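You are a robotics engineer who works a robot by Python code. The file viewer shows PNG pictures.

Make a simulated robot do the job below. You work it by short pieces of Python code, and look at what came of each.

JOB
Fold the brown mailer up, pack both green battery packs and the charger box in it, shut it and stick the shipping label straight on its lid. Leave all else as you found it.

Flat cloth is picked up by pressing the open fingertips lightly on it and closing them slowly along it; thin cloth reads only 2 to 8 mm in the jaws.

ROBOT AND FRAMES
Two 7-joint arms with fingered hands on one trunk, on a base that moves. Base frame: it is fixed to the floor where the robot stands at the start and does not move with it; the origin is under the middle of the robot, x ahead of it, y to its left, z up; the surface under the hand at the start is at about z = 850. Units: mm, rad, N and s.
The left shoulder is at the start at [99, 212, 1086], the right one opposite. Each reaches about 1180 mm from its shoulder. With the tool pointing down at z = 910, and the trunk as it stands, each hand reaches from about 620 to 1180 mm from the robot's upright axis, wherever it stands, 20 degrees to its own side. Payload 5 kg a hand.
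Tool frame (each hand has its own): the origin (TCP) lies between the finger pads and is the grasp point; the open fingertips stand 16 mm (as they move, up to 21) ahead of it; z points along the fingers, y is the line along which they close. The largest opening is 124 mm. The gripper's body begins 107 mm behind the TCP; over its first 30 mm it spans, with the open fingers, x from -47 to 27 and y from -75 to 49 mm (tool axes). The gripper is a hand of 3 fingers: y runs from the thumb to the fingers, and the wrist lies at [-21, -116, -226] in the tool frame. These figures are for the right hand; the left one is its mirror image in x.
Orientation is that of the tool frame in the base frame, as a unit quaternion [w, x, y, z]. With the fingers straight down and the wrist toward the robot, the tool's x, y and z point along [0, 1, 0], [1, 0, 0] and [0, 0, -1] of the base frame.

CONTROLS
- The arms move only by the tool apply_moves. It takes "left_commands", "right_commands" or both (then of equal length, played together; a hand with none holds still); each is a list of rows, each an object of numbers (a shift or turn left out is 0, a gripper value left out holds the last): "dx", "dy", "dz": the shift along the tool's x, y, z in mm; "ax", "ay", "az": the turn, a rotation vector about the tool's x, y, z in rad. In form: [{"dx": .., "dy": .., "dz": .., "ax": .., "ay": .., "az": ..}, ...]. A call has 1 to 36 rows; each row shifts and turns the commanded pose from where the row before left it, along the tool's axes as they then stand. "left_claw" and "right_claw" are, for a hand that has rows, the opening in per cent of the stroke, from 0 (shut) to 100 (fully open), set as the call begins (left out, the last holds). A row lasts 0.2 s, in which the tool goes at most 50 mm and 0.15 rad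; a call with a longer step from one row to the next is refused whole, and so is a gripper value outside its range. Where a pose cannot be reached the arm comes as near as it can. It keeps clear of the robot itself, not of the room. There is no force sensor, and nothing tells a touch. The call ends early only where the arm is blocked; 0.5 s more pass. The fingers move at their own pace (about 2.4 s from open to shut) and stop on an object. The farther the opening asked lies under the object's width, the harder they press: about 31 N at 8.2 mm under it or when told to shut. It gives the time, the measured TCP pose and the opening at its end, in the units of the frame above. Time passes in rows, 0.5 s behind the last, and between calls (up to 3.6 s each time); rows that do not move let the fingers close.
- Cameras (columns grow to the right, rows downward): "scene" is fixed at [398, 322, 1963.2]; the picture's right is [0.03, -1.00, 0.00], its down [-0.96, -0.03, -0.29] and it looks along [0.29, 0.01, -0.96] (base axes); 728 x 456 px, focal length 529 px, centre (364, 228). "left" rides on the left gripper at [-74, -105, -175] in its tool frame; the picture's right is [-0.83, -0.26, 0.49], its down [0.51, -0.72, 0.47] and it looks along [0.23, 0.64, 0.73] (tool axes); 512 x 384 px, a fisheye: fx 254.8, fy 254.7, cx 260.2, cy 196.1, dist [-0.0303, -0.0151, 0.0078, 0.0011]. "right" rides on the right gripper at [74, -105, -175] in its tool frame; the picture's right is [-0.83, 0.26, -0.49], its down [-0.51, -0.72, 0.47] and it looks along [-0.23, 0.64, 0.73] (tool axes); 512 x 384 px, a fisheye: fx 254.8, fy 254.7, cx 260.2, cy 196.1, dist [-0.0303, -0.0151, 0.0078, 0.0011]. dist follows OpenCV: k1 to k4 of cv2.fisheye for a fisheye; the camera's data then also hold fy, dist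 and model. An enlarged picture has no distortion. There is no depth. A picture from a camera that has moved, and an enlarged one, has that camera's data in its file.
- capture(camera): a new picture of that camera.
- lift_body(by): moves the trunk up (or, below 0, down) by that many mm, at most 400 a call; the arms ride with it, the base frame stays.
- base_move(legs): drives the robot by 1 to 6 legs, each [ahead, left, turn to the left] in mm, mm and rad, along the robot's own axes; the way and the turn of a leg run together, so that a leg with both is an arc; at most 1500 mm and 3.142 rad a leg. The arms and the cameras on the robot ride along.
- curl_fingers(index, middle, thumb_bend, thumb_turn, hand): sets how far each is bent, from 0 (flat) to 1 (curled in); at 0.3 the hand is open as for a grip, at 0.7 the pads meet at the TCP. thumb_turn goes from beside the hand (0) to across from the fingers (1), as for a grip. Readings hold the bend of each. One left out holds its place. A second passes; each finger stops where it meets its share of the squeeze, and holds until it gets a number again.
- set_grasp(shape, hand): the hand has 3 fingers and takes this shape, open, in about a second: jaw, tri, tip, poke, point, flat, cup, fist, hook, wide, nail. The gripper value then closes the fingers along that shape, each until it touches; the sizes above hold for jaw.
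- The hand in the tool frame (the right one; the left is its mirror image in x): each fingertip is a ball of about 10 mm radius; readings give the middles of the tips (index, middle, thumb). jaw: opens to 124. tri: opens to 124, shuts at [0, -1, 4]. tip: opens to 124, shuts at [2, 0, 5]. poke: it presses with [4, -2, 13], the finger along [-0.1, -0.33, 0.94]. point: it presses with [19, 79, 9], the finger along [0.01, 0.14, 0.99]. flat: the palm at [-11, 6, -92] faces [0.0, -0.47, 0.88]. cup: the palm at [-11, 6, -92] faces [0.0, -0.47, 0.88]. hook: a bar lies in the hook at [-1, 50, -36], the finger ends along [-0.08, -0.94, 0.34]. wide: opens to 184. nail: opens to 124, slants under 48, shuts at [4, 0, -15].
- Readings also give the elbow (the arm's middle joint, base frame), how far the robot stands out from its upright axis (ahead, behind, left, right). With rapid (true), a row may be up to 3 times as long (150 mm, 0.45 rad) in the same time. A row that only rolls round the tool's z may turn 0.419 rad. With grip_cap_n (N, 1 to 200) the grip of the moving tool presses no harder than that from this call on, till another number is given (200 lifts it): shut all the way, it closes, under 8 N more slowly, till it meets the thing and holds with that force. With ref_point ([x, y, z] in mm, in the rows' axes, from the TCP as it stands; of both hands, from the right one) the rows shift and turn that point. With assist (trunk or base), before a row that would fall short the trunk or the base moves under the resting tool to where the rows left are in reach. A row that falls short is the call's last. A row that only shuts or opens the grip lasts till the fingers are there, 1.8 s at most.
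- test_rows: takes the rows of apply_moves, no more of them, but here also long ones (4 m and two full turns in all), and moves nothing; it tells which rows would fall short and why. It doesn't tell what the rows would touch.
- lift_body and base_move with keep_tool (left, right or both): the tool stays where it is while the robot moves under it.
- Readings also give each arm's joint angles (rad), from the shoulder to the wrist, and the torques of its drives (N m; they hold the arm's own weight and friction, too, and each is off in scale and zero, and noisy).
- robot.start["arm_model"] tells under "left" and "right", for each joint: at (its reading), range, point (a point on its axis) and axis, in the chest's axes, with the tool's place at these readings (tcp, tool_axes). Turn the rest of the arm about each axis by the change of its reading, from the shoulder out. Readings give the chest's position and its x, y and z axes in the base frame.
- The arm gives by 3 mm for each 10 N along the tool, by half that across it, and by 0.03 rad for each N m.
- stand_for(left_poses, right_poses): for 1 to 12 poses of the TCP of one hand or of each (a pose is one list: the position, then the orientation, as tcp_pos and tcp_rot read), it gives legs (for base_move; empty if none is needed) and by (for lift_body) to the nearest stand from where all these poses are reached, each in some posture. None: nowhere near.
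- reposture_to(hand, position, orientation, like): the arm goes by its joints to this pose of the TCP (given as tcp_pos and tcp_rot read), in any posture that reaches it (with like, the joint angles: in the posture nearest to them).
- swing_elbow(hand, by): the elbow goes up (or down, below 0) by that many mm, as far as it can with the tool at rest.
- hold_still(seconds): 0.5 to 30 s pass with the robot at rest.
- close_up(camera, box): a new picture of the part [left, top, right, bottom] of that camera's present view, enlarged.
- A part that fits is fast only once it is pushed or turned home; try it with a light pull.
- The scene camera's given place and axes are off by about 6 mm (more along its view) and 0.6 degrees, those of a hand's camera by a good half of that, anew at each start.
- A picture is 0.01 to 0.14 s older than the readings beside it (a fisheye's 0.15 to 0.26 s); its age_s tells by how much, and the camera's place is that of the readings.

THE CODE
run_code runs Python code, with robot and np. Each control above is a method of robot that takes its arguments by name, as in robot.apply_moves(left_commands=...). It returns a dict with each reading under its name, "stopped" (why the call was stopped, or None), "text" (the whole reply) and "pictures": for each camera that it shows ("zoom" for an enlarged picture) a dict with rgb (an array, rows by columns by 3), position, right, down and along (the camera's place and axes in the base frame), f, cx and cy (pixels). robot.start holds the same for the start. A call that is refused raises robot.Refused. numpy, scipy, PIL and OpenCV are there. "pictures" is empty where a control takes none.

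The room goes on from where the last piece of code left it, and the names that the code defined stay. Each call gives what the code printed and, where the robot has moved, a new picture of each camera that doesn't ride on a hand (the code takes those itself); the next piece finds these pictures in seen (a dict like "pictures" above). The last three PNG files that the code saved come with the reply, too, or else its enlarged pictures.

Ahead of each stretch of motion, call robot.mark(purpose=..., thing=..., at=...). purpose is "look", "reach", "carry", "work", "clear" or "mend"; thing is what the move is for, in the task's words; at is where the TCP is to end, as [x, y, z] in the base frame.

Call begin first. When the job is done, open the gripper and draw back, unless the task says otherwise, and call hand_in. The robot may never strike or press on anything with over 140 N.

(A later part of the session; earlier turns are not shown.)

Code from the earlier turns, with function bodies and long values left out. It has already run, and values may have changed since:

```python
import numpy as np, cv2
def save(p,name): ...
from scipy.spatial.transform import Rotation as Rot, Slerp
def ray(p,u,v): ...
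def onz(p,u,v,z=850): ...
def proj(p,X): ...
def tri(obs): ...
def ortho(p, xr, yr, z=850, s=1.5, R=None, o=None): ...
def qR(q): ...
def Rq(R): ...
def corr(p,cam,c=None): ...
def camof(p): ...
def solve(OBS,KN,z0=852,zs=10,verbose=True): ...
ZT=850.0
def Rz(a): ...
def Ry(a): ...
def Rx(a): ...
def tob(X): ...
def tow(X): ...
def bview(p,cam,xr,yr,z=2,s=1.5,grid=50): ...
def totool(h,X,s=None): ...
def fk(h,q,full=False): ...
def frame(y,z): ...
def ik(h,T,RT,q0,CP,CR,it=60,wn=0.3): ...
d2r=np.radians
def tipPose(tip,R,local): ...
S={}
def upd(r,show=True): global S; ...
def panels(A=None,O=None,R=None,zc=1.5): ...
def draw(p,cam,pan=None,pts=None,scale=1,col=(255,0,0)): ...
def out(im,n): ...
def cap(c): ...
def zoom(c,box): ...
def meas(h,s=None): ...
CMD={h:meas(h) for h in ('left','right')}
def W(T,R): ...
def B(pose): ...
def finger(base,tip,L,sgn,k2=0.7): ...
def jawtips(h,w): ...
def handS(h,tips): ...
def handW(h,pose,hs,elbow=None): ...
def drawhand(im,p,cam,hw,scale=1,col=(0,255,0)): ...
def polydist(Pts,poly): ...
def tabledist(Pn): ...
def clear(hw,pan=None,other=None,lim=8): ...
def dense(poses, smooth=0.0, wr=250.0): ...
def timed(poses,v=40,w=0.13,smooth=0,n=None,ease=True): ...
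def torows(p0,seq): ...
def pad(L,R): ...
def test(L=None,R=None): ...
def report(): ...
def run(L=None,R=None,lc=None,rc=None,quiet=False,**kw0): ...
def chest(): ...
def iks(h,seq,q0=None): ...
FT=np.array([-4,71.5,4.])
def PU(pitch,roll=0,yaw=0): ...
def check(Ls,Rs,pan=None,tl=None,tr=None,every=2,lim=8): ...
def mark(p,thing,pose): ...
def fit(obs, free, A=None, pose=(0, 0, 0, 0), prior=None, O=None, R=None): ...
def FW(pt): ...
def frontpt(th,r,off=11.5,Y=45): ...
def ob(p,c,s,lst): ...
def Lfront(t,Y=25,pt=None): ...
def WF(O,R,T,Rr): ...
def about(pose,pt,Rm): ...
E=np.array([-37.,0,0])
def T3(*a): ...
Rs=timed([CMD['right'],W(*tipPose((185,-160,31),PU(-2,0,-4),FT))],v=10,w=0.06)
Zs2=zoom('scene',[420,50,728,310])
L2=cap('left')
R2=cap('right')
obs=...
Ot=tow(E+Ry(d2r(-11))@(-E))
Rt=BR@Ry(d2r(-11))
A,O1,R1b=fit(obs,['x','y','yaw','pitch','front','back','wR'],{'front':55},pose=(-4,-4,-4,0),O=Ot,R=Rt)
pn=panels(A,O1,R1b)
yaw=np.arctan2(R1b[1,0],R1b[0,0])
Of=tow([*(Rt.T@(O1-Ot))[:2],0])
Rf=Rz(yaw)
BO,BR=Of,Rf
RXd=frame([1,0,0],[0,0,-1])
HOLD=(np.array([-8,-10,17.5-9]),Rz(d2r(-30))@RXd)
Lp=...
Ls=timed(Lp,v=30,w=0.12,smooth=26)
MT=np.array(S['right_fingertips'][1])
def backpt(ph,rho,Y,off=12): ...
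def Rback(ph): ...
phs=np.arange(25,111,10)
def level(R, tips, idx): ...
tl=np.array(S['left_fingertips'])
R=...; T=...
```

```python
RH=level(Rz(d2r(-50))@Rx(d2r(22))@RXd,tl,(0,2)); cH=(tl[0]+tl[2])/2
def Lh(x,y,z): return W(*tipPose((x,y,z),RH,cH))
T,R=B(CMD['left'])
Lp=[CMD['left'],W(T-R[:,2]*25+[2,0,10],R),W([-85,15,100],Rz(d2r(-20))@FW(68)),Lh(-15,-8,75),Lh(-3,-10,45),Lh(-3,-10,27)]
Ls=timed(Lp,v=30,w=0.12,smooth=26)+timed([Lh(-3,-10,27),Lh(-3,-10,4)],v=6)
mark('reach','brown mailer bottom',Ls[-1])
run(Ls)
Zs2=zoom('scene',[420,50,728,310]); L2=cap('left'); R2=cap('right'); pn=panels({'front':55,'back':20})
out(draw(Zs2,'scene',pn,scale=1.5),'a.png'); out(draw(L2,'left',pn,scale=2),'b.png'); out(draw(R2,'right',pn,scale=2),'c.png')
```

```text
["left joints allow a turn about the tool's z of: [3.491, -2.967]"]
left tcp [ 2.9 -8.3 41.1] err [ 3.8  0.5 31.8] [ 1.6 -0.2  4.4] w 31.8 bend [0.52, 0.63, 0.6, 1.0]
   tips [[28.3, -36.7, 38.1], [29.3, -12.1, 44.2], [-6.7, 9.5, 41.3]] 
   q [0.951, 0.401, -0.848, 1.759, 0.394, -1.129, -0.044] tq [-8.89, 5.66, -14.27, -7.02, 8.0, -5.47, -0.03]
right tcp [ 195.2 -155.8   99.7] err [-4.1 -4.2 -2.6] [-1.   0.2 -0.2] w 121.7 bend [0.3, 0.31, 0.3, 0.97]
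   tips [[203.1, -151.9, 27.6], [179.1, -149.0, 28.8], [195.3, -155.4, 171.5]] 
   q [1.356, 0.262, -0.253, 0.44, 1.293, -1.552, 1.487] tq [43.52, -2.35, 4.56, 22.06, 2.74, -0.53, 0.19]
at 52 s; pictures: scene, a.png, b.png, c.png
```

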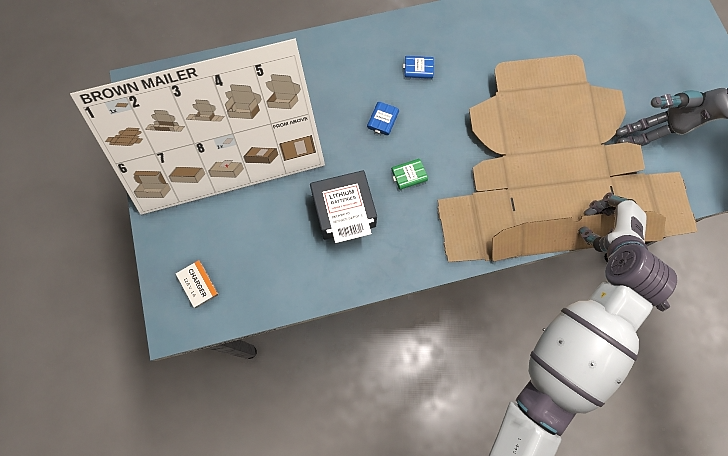

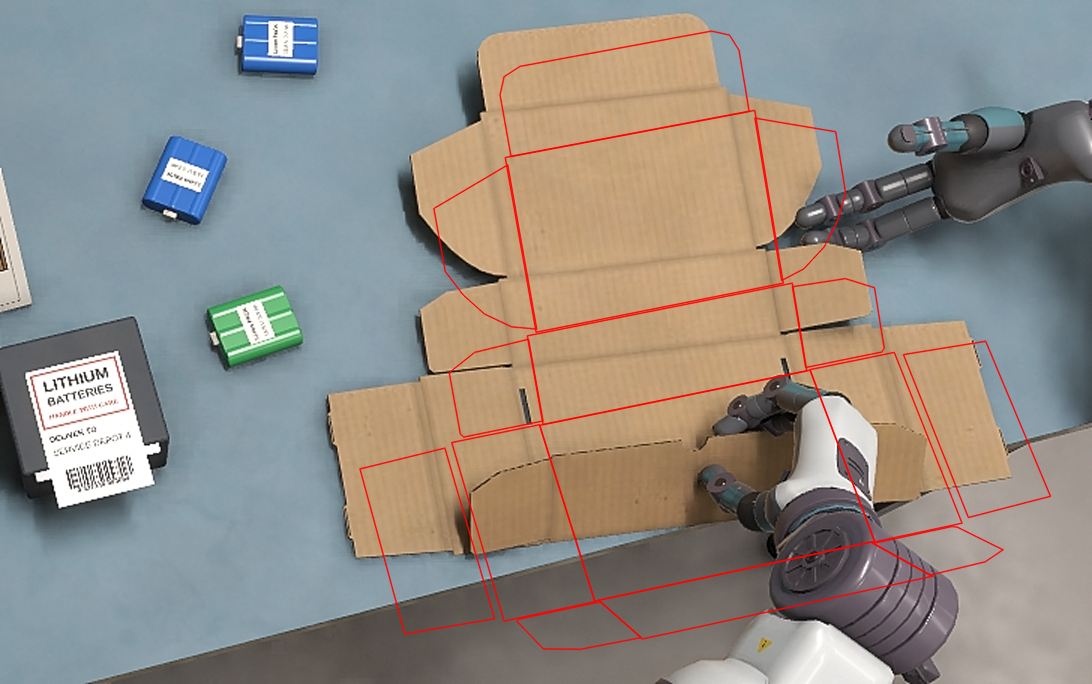

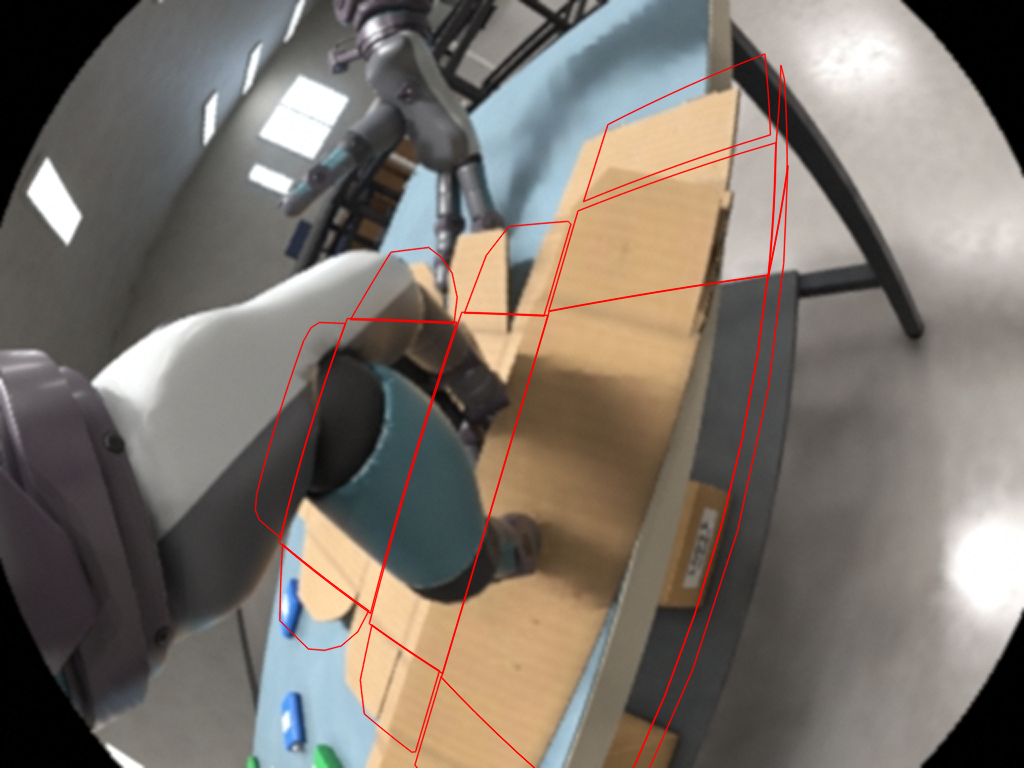

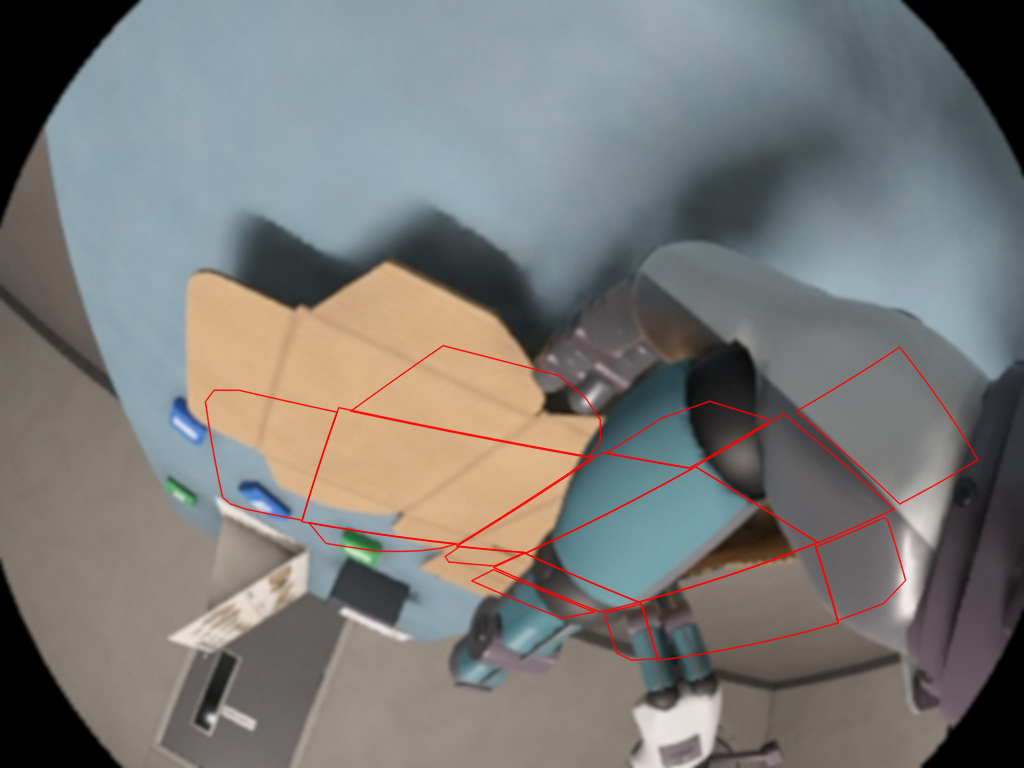

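```python
Za=zoom('left',[180,150,330,300]); Zb=zoom('scene',[540,160,700,260]); Zc=zoom('right',[230,150,330,250])
T,R=CMD['left']
Ls=timed([CMD['left'],(T+[0,0,29],R)],v=12)
mark('mend','brown mailer front wall',Ls[-1])
run(Ls)
Za2=zoom('left',[180,150,330,300]); Zs2=zoom('scene',[420,50,728,310])
out(np.hstack([Za['rgb'],Za2['rgb']]),'a.png'); out(draw(Zs2,'scene',None,scale=1.5),'b.png'); out(np.hstack([cv2.resize(Zb['rgb'],(817,512)),Zc['rgb']]),'c.png')
```

```text
["left joints allow a turn about the tool's z of: [3.491, -2.793]"]
left tcp [ 0.6 -6.9 51.1] err [ 1.4  1.9 12.8] [1.1 0.1 2.4] w 27.8 bend [0.57, 0.68, 0.61, 1.0]
   tips [[17.3, -31.4, 47.4], [21.3, -9.0, 55.9], [-13.3, 10.7, 45.9]] 
   q [0.963, 0.417, -0.846, 1.782, 0.44, -1.131, -0.068] tq [21.59, 2.22, 5.56, 5.22, 3.19, -0.05, 0.2]
right tcp [ 196.6 -154.2  102.2] err [-2.7 -2.6 -0.1] [-0.8  0.6  0.2] w 120.5 bend [0.37, 0.3, 0.3, 0.97]
   tips [[205.6, -147.0, 43.2], [180.0, -147.3, 31.4], [197.1, -154.0, 174.0]] 
   q [1.36, 0.264, -0.253, 0.449, 1.295, -1.562, 1.496] tq [44.0, -0.17, 5.82, 21.77, 2.5, 1.44, 0.2]
at 53 s; pictures: scene, a.png, b.png, c.png
```

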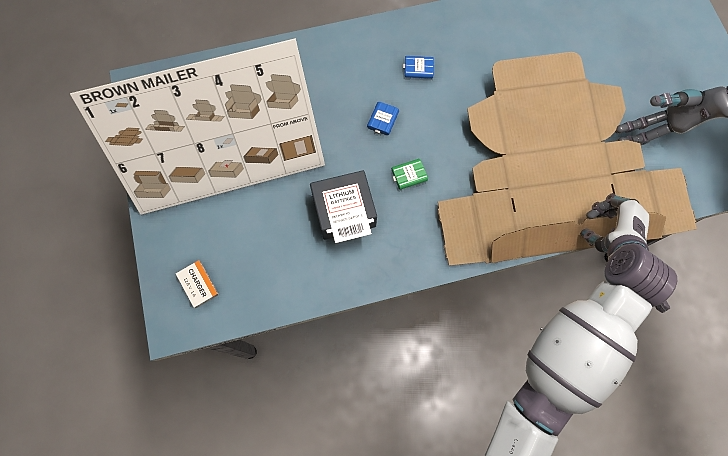

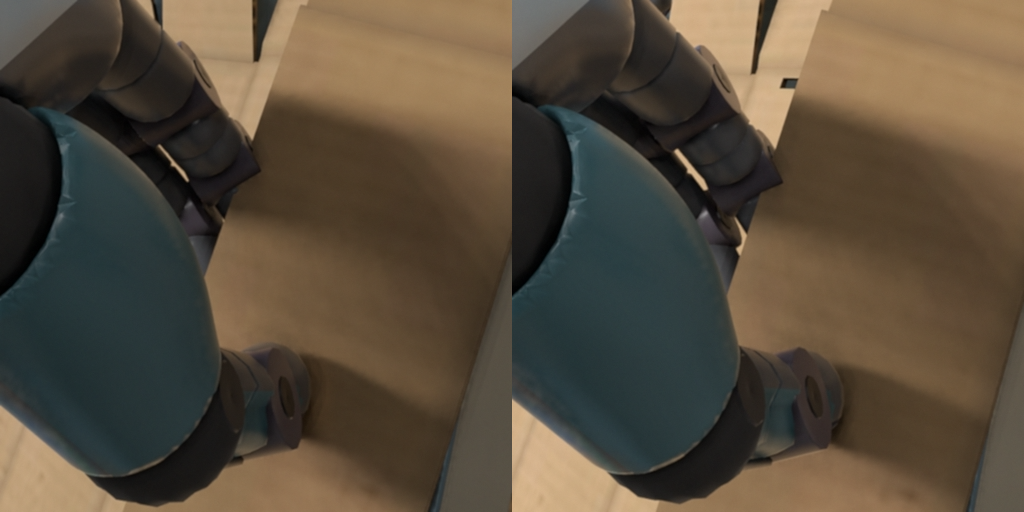

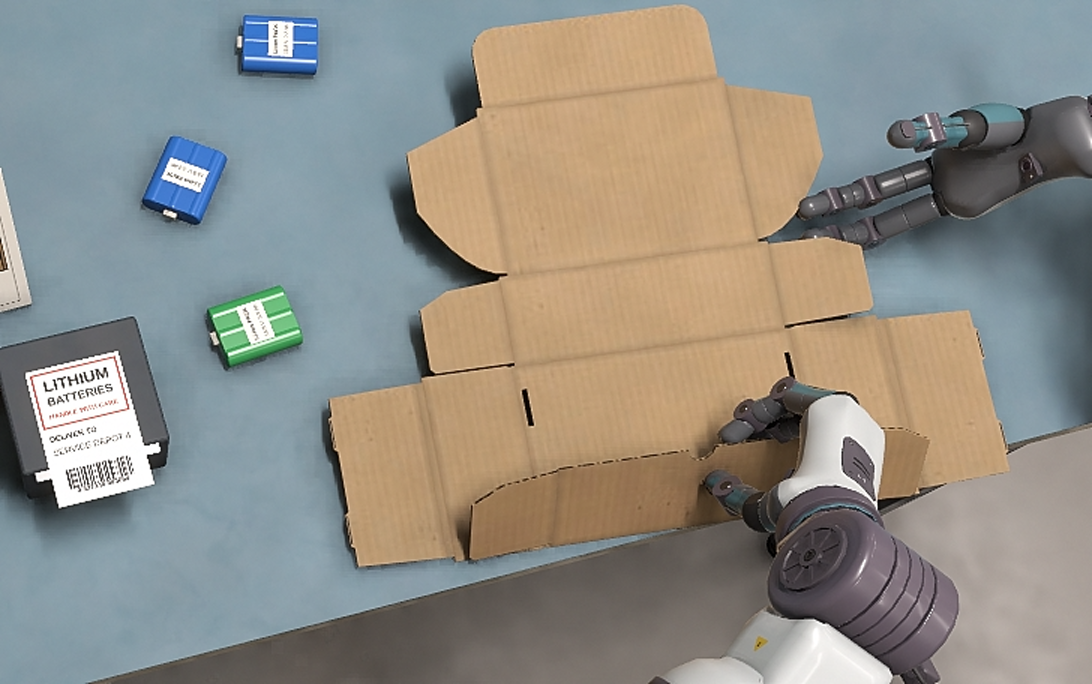

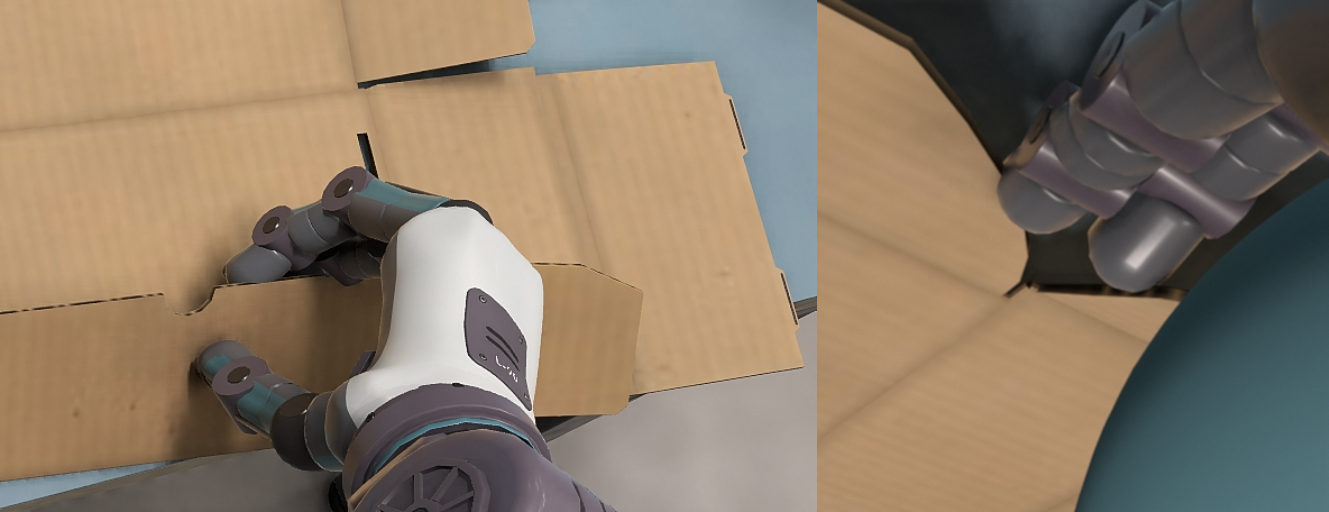

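```python
L2=cap('left'); R2=cap('right'); Zc=zoom('right',[230,150,330,250]); Zd=zoom('left',[170,70,290,190]); Ze=zoom('scene',[580,90,700,165])
out(draw(L2,'left',None,scale=2),'a.png'); out(draw(R2,'right',None,scale=2),'b.png'); out(np.hstack([Zc['rgb'],Zd['rgb'],cv2.resize(Ze['rgb'],(817,512))]),'c.png')
```

```text
at 53 s; pictures: a.png, b.png, c.png
```

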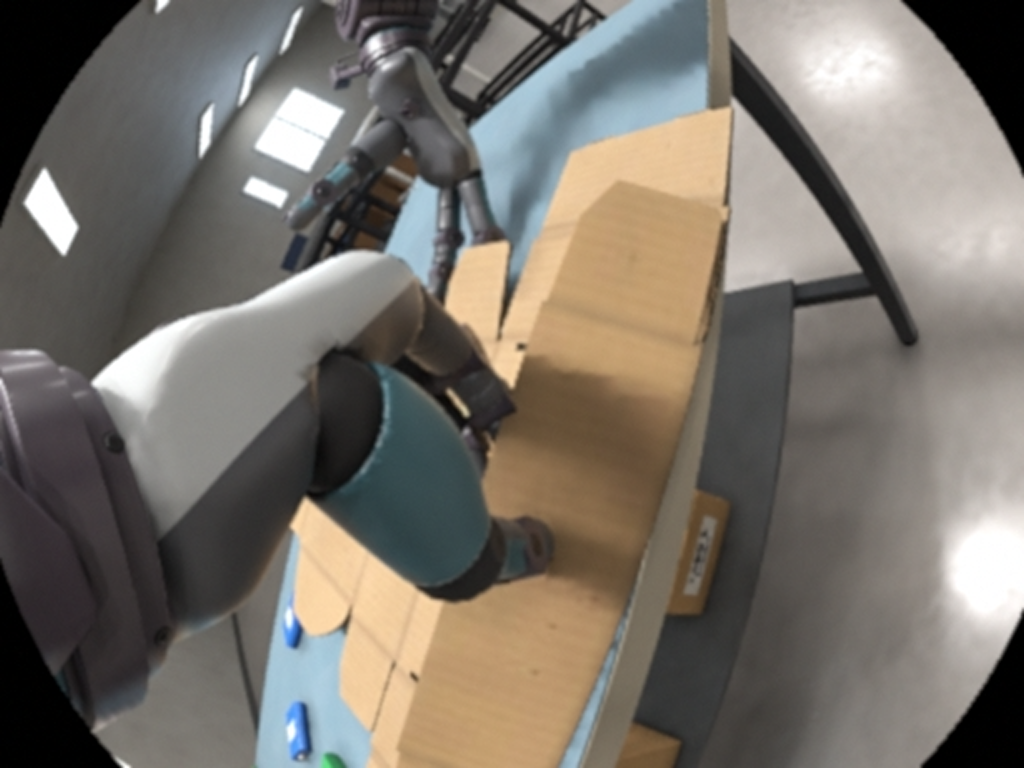

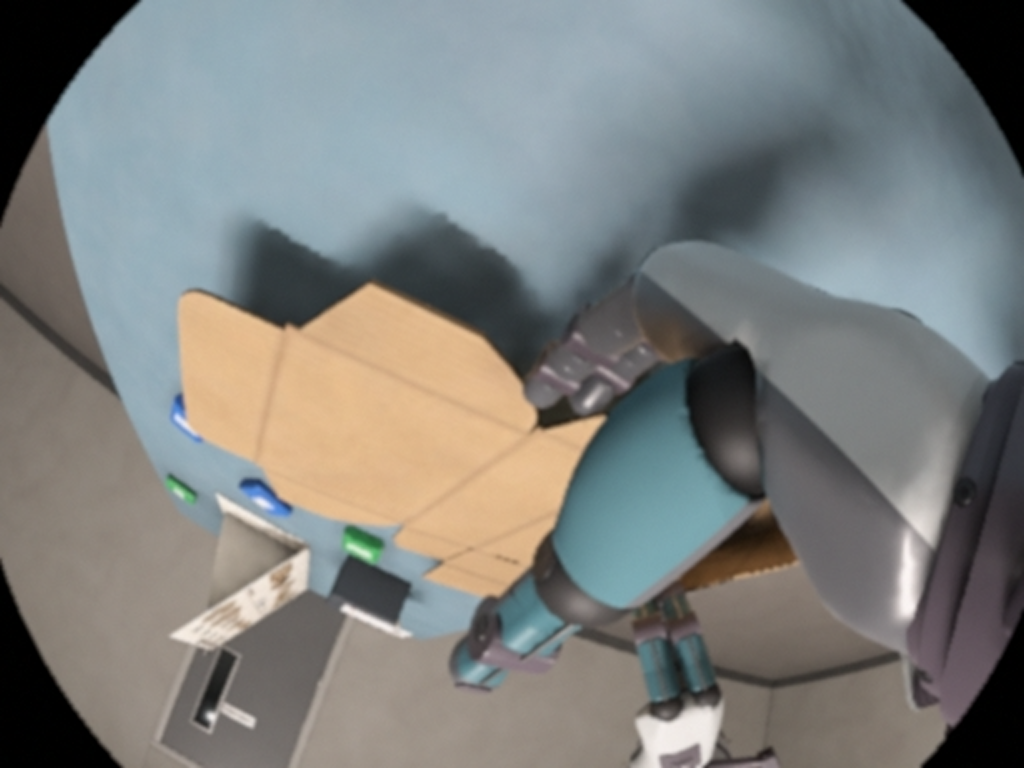

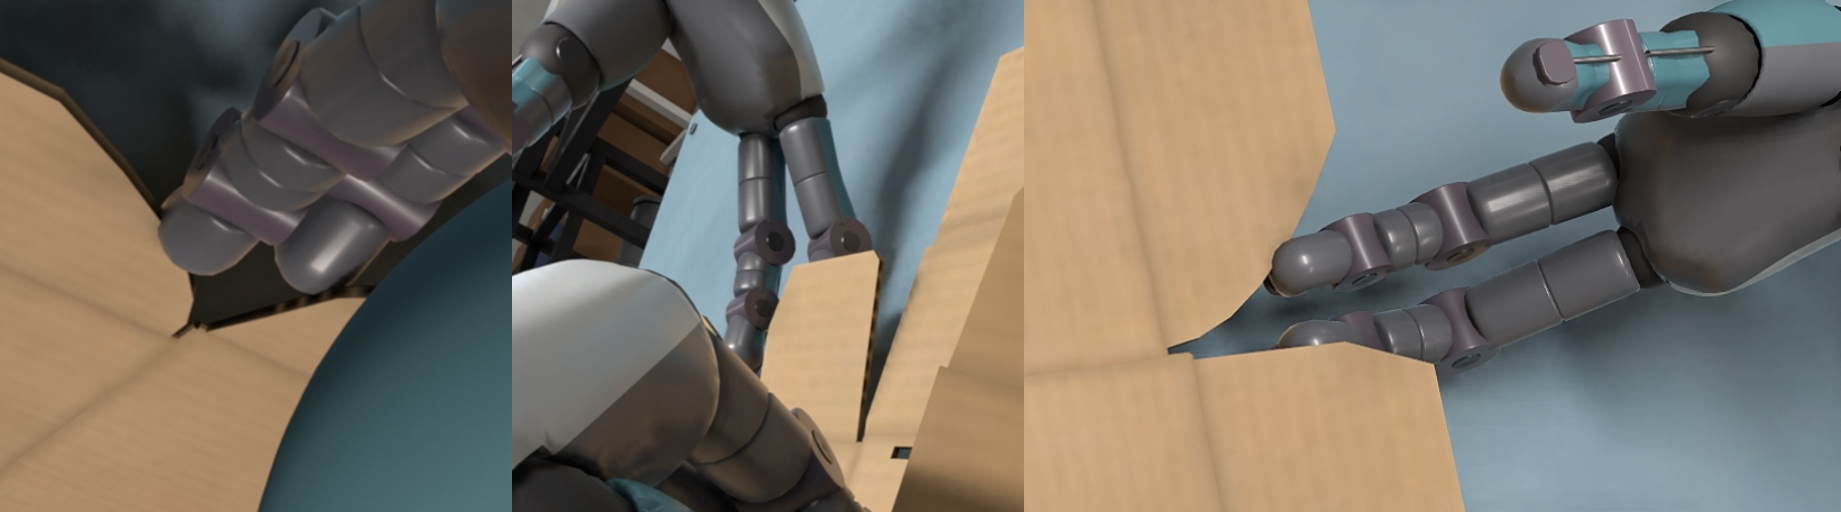

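```python
obs=ob(Zs2,'scene',1.5,[('iL',2,330,399),('iL',3,358,567),('wL',5,407,153),('wR',5,811,97),('wR',4,822,155),('iR',3,1009,472),('iR',2,969,311),('eFL',3,474,506),('eFL',4,501,485),('eFR',3,930,438),('eBR',3,861,246),('eBL',3,421,309)])
obs+=ob(R2,'right',2,[('wR',5,373,283),('wR',4,484,337),('lid',3,289,324),('wL',5,262,466)][:3])+ob(L2,'left',2,[('iR',2,570,154),('iR',3,732,108),('eFR',3,620,181),('front',3,543,303),('eBR',3,463,250)])
A,O1,R1b=fit(obs,['x','y','yaw','pitch','front','back','eBR','eFR'],{'front':130},pose=(45,15,-3,-8),O=BO+[0,0,12],R=BR)
pn=panels(A,O1,R1b); print(tob(pn['bottom']).round(0),tob(pn['wR']).round(0),tob(pn['eBR']).round(0),tob(pn['front']).round(0))
for a in [((Zs2,'scene',1.5,811,97),(R2,'right',2,373,283)),((Zs2,'scene',1.5,822,155),(R2,'right',2,484,337)),((Zs2,'scene',1.5,759,240),(R2,'right',2,535,428)),((Zs2,'scene',1.5,861,246),(L2,'left',2,463,250)),((Zs2,'scene',1.5,1009,472),(L2,'left',2,732,108)),((Zs2,'scene',1.5,969,311),(L2,'left',2,570,154))]: T3(*a)
out(draw(Zs2,'scene',pn,scale=1.5),'a.png'); out(draw(L2,'left',pn,scale=2),'b.png'); out(draw(R2,'right',pn,scale=2),'c.png')
```

```text
{'x': 42.3, 'y': 20.0, 'yaw': -3.4, 'pitch': -9.5, 'front': 137.2, 'back': 0.2, 'eBR': 8.5, 'eFR': -3.4} res [1.2 1.4 1.3 1.9 1.9 1.  3.8 3.7 1.  1.2 0.6 0.3 0.5 1.1 8.2 6.6 2.  2.3 1.3 0.3]
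[[ -41.  -96.    1.]
 [ 111. -105.   26.]
 [ 125.  136.   26.]
 [ -27.  145.    1.]] [[ 190.  -98.   40.]
 [ 195. -119.   41.]
 [ 208. -141.   43.]
 [ 226. -157.   46.]
 [ 247. -170.   50.]
 [ 299. -173.   59.]
 [ 327. -106.   63.]] [[ 114. -102.   27.]
 [ 108. -170.   37.]
 [ 111. -173.   38.]
 [ 163. -176.   46.]
 [ 177. -153.   45.]
 [ 183. -106.   38.]] [[-41. -93.   1.]
 [-27. 142.   1.]
 [ 19. 140.  61.]
 [  5. -96.  61.]]
[ 299.5 -174.1   60.4] [0.2 0.2]
[ 248.  -169.9   51.6] [0.4 0.4]
[ 190.3 -102.6   30.2] [1. 1.]
[ 162.  -175.4   46.9] [0.2 0.2]
[ -44.3 -256.3   -1.2] [0.6 0.6]
[  95.6 -263.6   18. ] [0.4 0.4]
at 53 s; pictures: a.png, b.png, c.png
```

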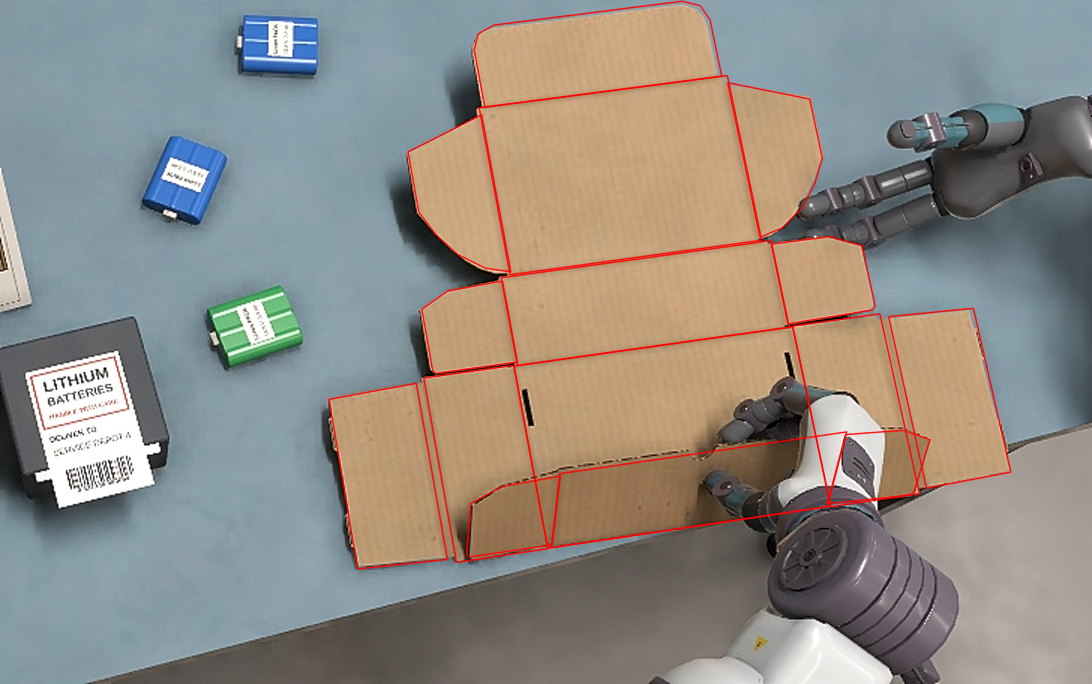

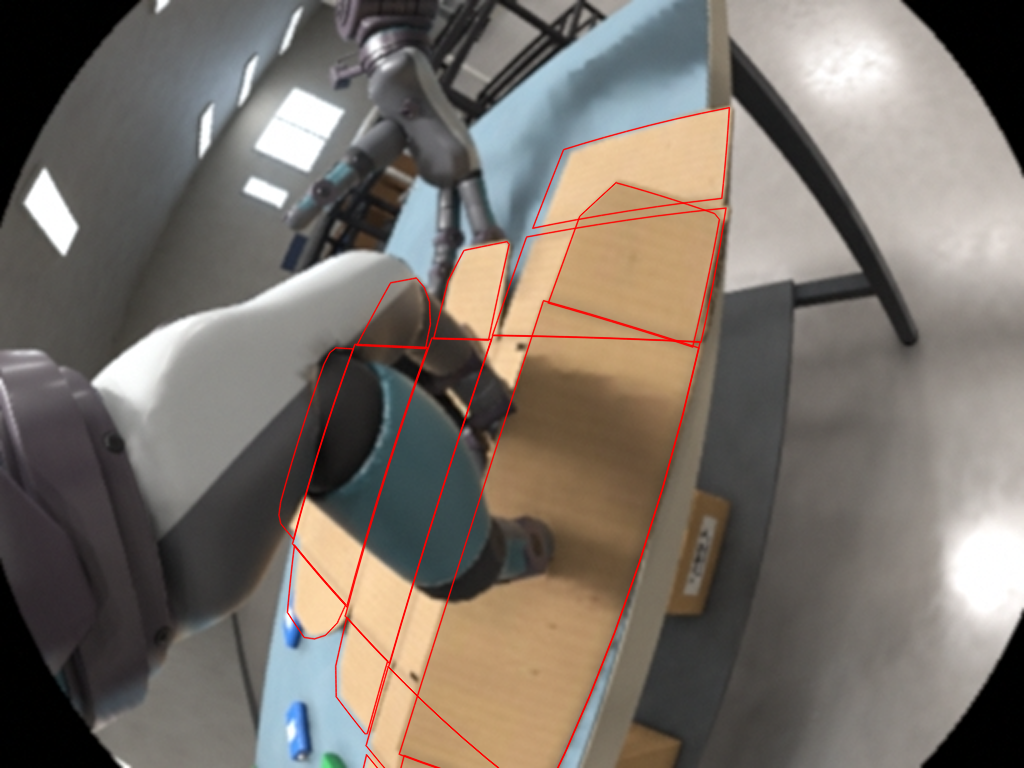

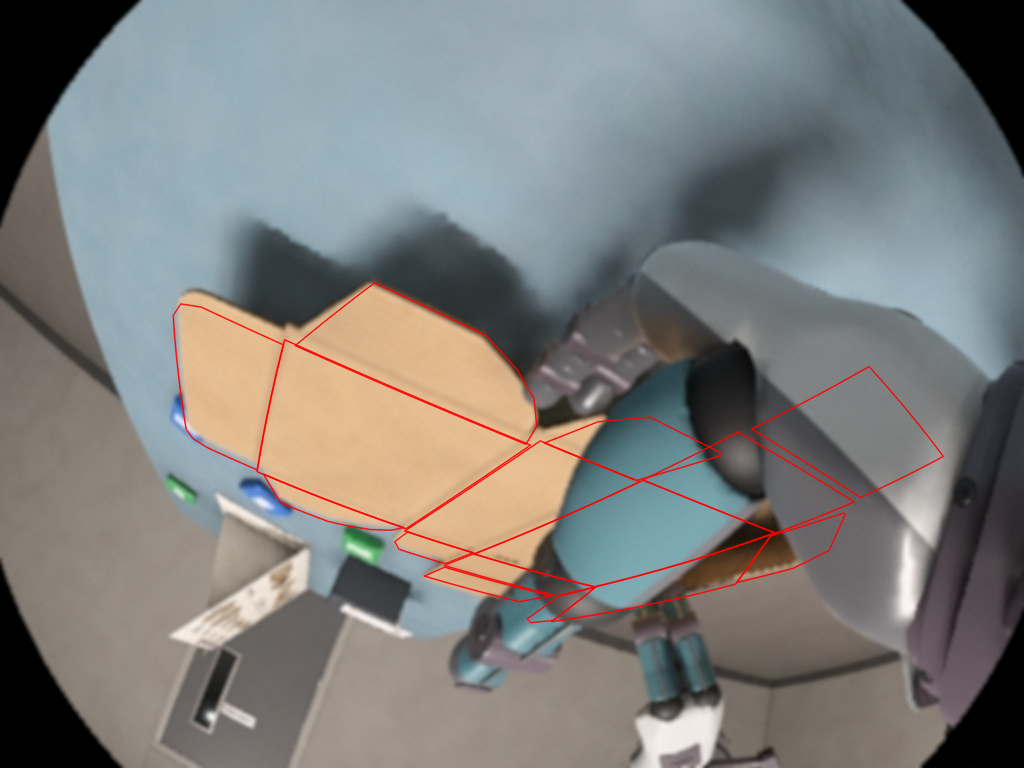

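```python
T,R=CMD['left']; Ls=timed([CMD['left'],(T+[0,0,9],R)],n=2)
T,R=CMD['right']
Rp=[CMD['right'],(T+BR@[-12,-3,-2],R),(T+BR@[-32,2,-2],R),(T+BR@[-38,18,0],R)]
Rs=[CMD['right']]+timed(Rp,v=9,smooth=8)
mark('mend','brown mailer back wall',Rs[-1])
run(Ls,Rs)
L2=cap('left'); R2=cap('right'); Zs2=zoom('scene',[420,50,728,310])
out(draw(Zs2,'scene',pn,scale=1.5),'a.png'); out(draw(L2,'left',None,scale=2),'b.png'); out(draw(R2,'right',None,scale=2),'c.png')
```

```text
["left joints allow a turn about the tool's z of: [3.491, -2.793]", "right joints allow a turn about the tool's z of: [0.349, -2.269]"]
left tcp [ 0.6 -9.9 51.2] err [ 1.4 -1.1  3.9] [ 1.  -0.   0.8] w 27.5 bend [0.6, 0.65, 0.61, 1.0]
   tips [[12.1, -33.3, 46.8], [24.1, -13.2, 54.9], [-14.1, 10.8, 45.0]] 
   q [0.967, 0.426, -0.85, 1.784, 0.468, -1.117, -0.093] tq [32.25, 0.69, 13.63, 9.27, 1.23, 1.65, 0.58]
right tcp [ 162.8 -137.6  103.9] err [ 1.5 -4.1  1.6] [-1.  -0.7 -0.1] w 116.6 bend [0.34, 0.29, 0.3, 0.97]
   tips [[173.1, -132.3, 37.7], [147.2, -131.9, 29.7], [161.6, -137.2, 175.7]] 
   q [1.176, 0.307, -0.255, 0.813, 1.332, -1.56, 1.667] tq [37.36, -2.44, 4.08, 20.33, 2.59, -2.05, 0.25]
at 56 s; pictures: scene, a.png, b.png, c.png
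```

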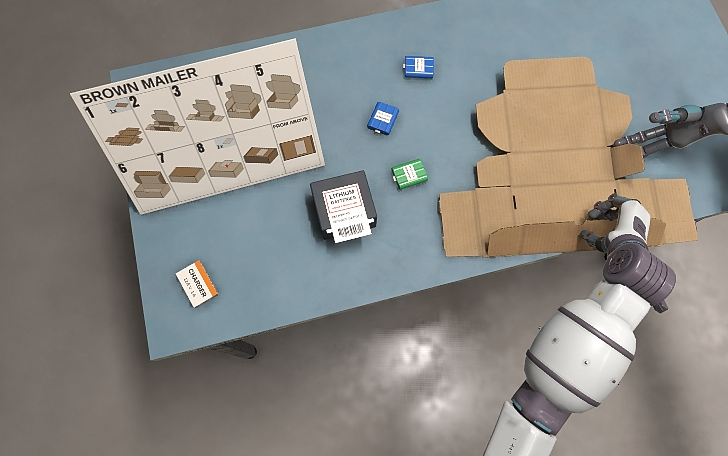

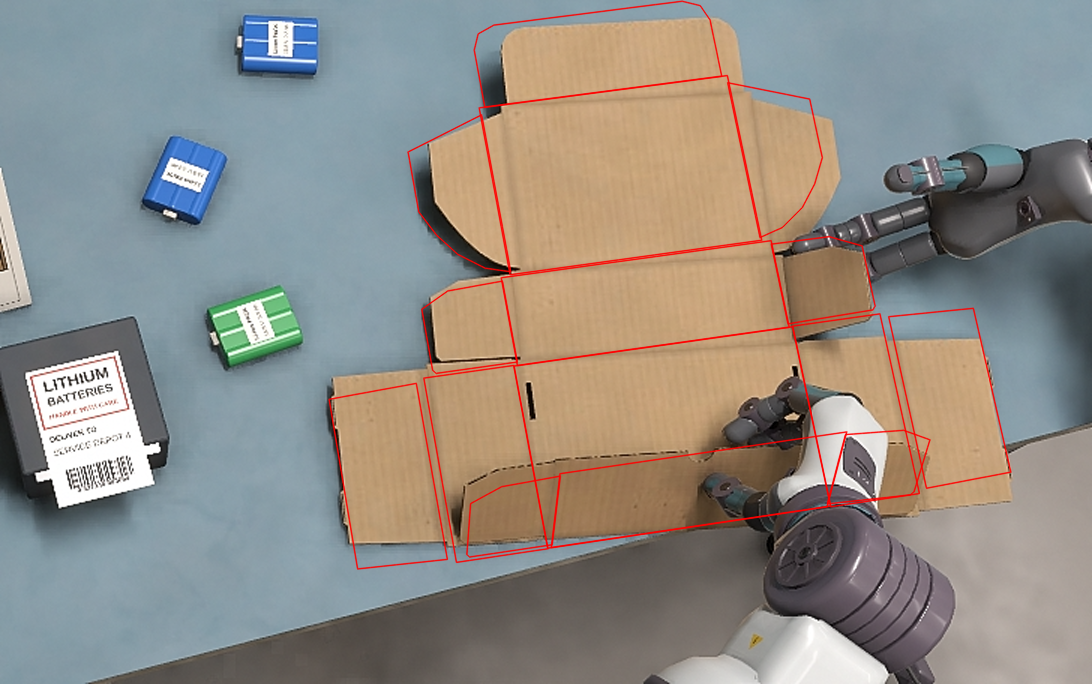

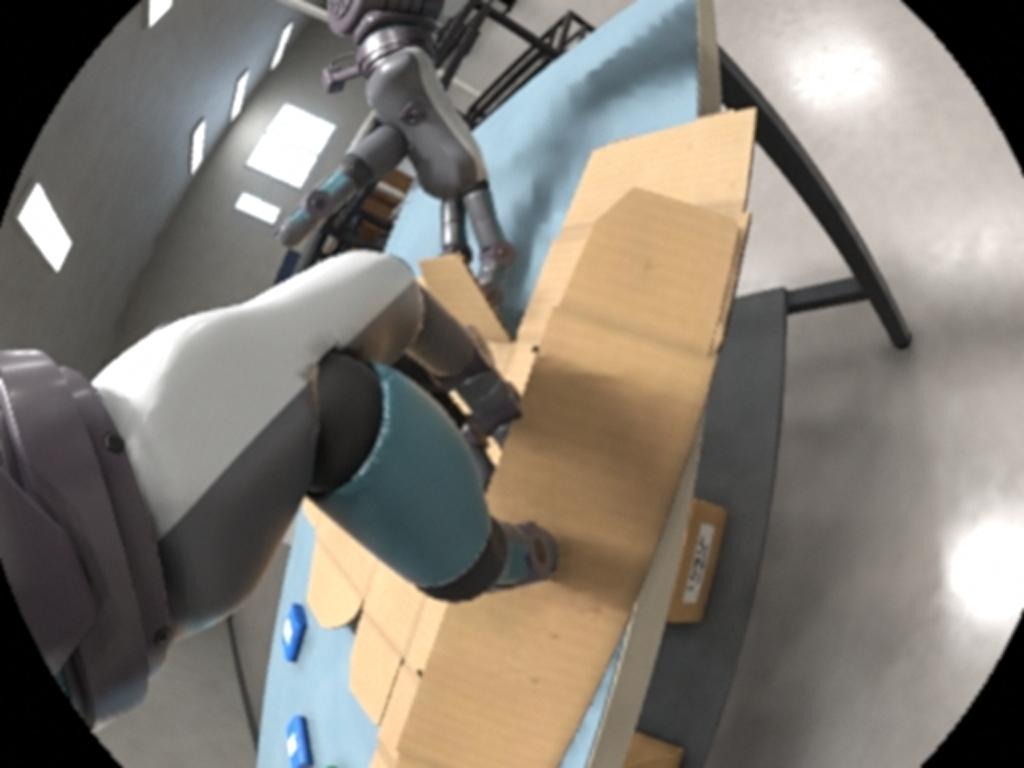

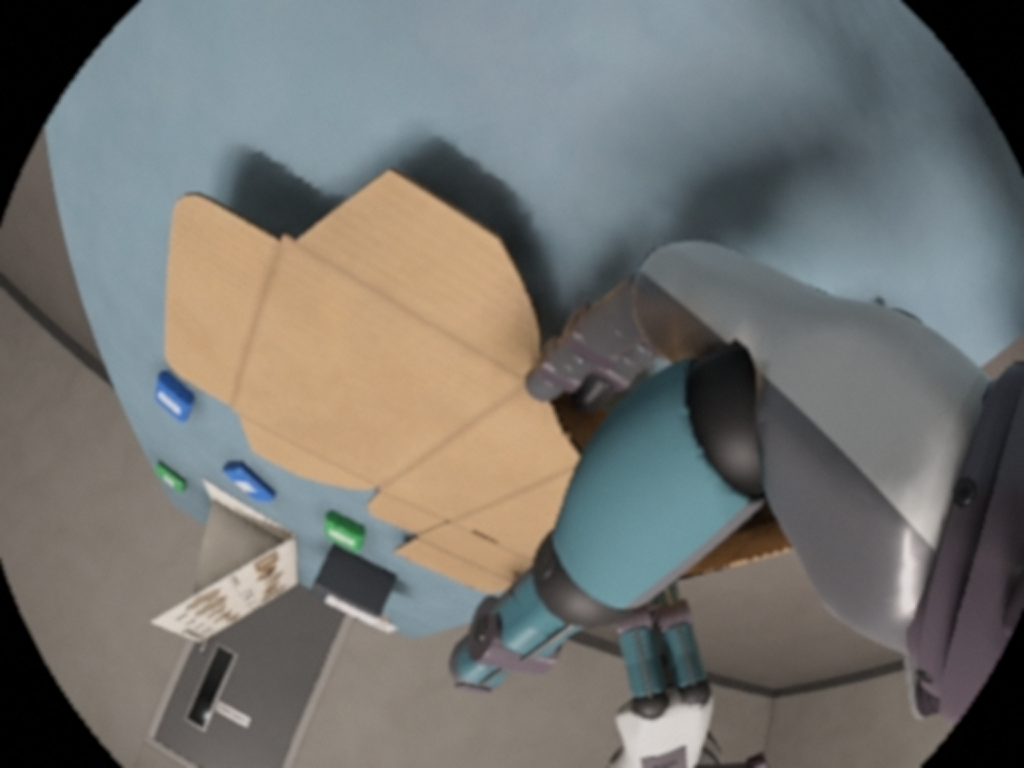

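```python
obs=ob(Zs2,'scene',1.5,[('iL',2,333,378),('iL',3,350,544),('wL',5,429,144),('wR',5,832,121),('wR',4,841,181),('iR',3,1012,502),('iR',2,980,340),('eFL',3,466,485),('eFL',4,494,467),('eBL',3,432,296),('eBR',3,864,253)])
obs+=ob(R2,'right',2,[('wR',5,391,170),('wR',4,502,239),('lid',3,287,235)])+ob(L2,'left',2,[('iR',2,593,151),('iR',3,756,110),('eFR',3,636,188),('front',3,556,308),('eBR',3,420,263)])
A,O1,R1b=fit(obs,['x','y','yaw','pitch','front','back','eBR','eFR'],{'front':130,'eBR':40},pose=(42,20,-9,-4),O=BO+[0,0,6],R=BR)
pn=panels(A,O1,R1b); print(tob(pn['wR']).round(0))
yaw=np.arctan2(R1b[1,0],R1b[0,0]); BO,BR=np.r_[O1[:2],ZT],Rz(yaw)
report()
THL=jawtips('left',56)[2]
Lp=[CMD['left']]+[W(*tipPose(frontpt(t,r,Y=y),Rz(d2r(yw))@Rx(d2r(ln))@FW(pt),THL)) for t,r,y,yw,ln,pt in ((118,56,-8,-36,20,90),(100,57,0,-26,14,88),(80,58,15,-12,6,82),(58,58,28,0,0,75))]
Ls=timed(Lp,v=12,w=0.09,smooth=10)
Ls=[CMD['left']]+Ls
T,R=CMD['right']; Rs=timed([CMD['right'],(T+BR@[-2,-12,0],R)],n=3)
check(Ls,Rs,None,tl=jawtips('left',56),every=3)
mark('mend','brown mailer front wall',Ls[-1])
run(Ls,Rs,lc=45)
L2=cap('left'); R2=cap('right'); Zs2=zoom('scene',[420,50,728,310]); pn=panels({'front':75})
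out(draw(Zs2,'scene',pn,scale=1.5),'a.png'); out(draw(L2,'left',pn,scale=2),'b.png'); out(draw(R2,'right',None,scale=2),'c.png')
```

```text
{'x': 40.1, 'y': 18.4, 'yaw': -8.3, 'pitch': -4.5, 'front': 137.3, 'back': 3.5, 'eBR': 62.1, 'eFR': -1.7} res [1.2 1.6 0.1 1.5 0.8 2.  1.3 2.3 1.4 1.9 0.5 0.3 0.3 2.4 2.7 3.3 1.3 0.2 3.5]
[[ 179. -112.   25.]
 [ 181. -134.   26.]
 [ 193. -157.   28.]
 [ 209. -174.   30.]
 [ 229. -189.   34.]
 [ 281. -196.   41.]
 [ 315. -132.   44.]]
left tcp [-35.  -33.8  51.2] err [ 1.6 -0.9  3.9] [0.9 0.1 0.8] w 27.5 bend [0.6, 0.65, 0.61, 1.0]
   tips [[-20.2, -55.2, 46.8], [-11.3, -33.6, 54.9], [-52.5, -15.4, 45.0]] 
   q [0.967, 0.426, -0.85, 1.784, 0.468, -1.117, -0.093] tq [32.25, 0.69, 13.63, 9.27, 1.23, 1.65, 0.58]
right tcp [ 144.  -136.7  103.9] err [ 2.1 -3.8  1.6] [-0.8 -0.9 -0.1] w 116.6 bend [0.34, 0.29, 0.3, 0.97]
   tips [[153.4, -129.9, 37.7], [127.8, -133.3, 29.7], [142.8, -136.4, 175.7]] 
   q [1.176, 0.307, -0.255, 0.813, 1.332, -1.56, 1.667] tq [37.36, -2.44, 4.08, 20.33, 2.59, -2.05, 0.25]
0 L 0/0.73  | R 0/0.46 
3 L 0/0.74  | R 0/0.49 
6 L 0/0.70  | R 0/0.51 
9 L 0/0.62  | R 0/0.53 
12 L 0/0.55  | R 0/0.54 
["left joints allow a turn about the tool's z of: [4.014, -1.92]", "right joints allow a turn about the tool's z of: [0.349, -2.269]"]
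left tcp [-79.7  27.6  57.4] err [ 1.3 -0.4 -0.1] [ 0.1 -0.3  0.1] w 55.3 bend [0.52, 0.52, 0.52, 1.0]
   tips [[-42.6, 19.7, 62.7], [-42.9, 42.9, 62.5], [-116.3, 27.7, 43.0]] 
   q [0.716, 0.415, -0.606, 1.958, 0.162, -1.222, 0.539] tq [31.46, 6.31, 14.95, 12.55, -0.42, 1.25, 0.5]
right tcp [ 141.1 -145.7  101. ] err [ 1.2 -0.9 -1.3] [-0.2 -0.1  0. ] w 121.5 bend [0.31, 0.3, 0.3, 0.97]
   tips [[149.5, -139.1, 30.5], [123.7, -140.1, 29.2], [140.8, -146.3, 172.8]] 
   q [1.168, 0.316, -0.243, 0.813, 1.344, -1.576, 1.662] tq [37.58, 7.91, 6.44, 18.65, 1.48, -0.32, 0.26]
at 59 s; pictures: scene, a.png, b.png, c.png
```

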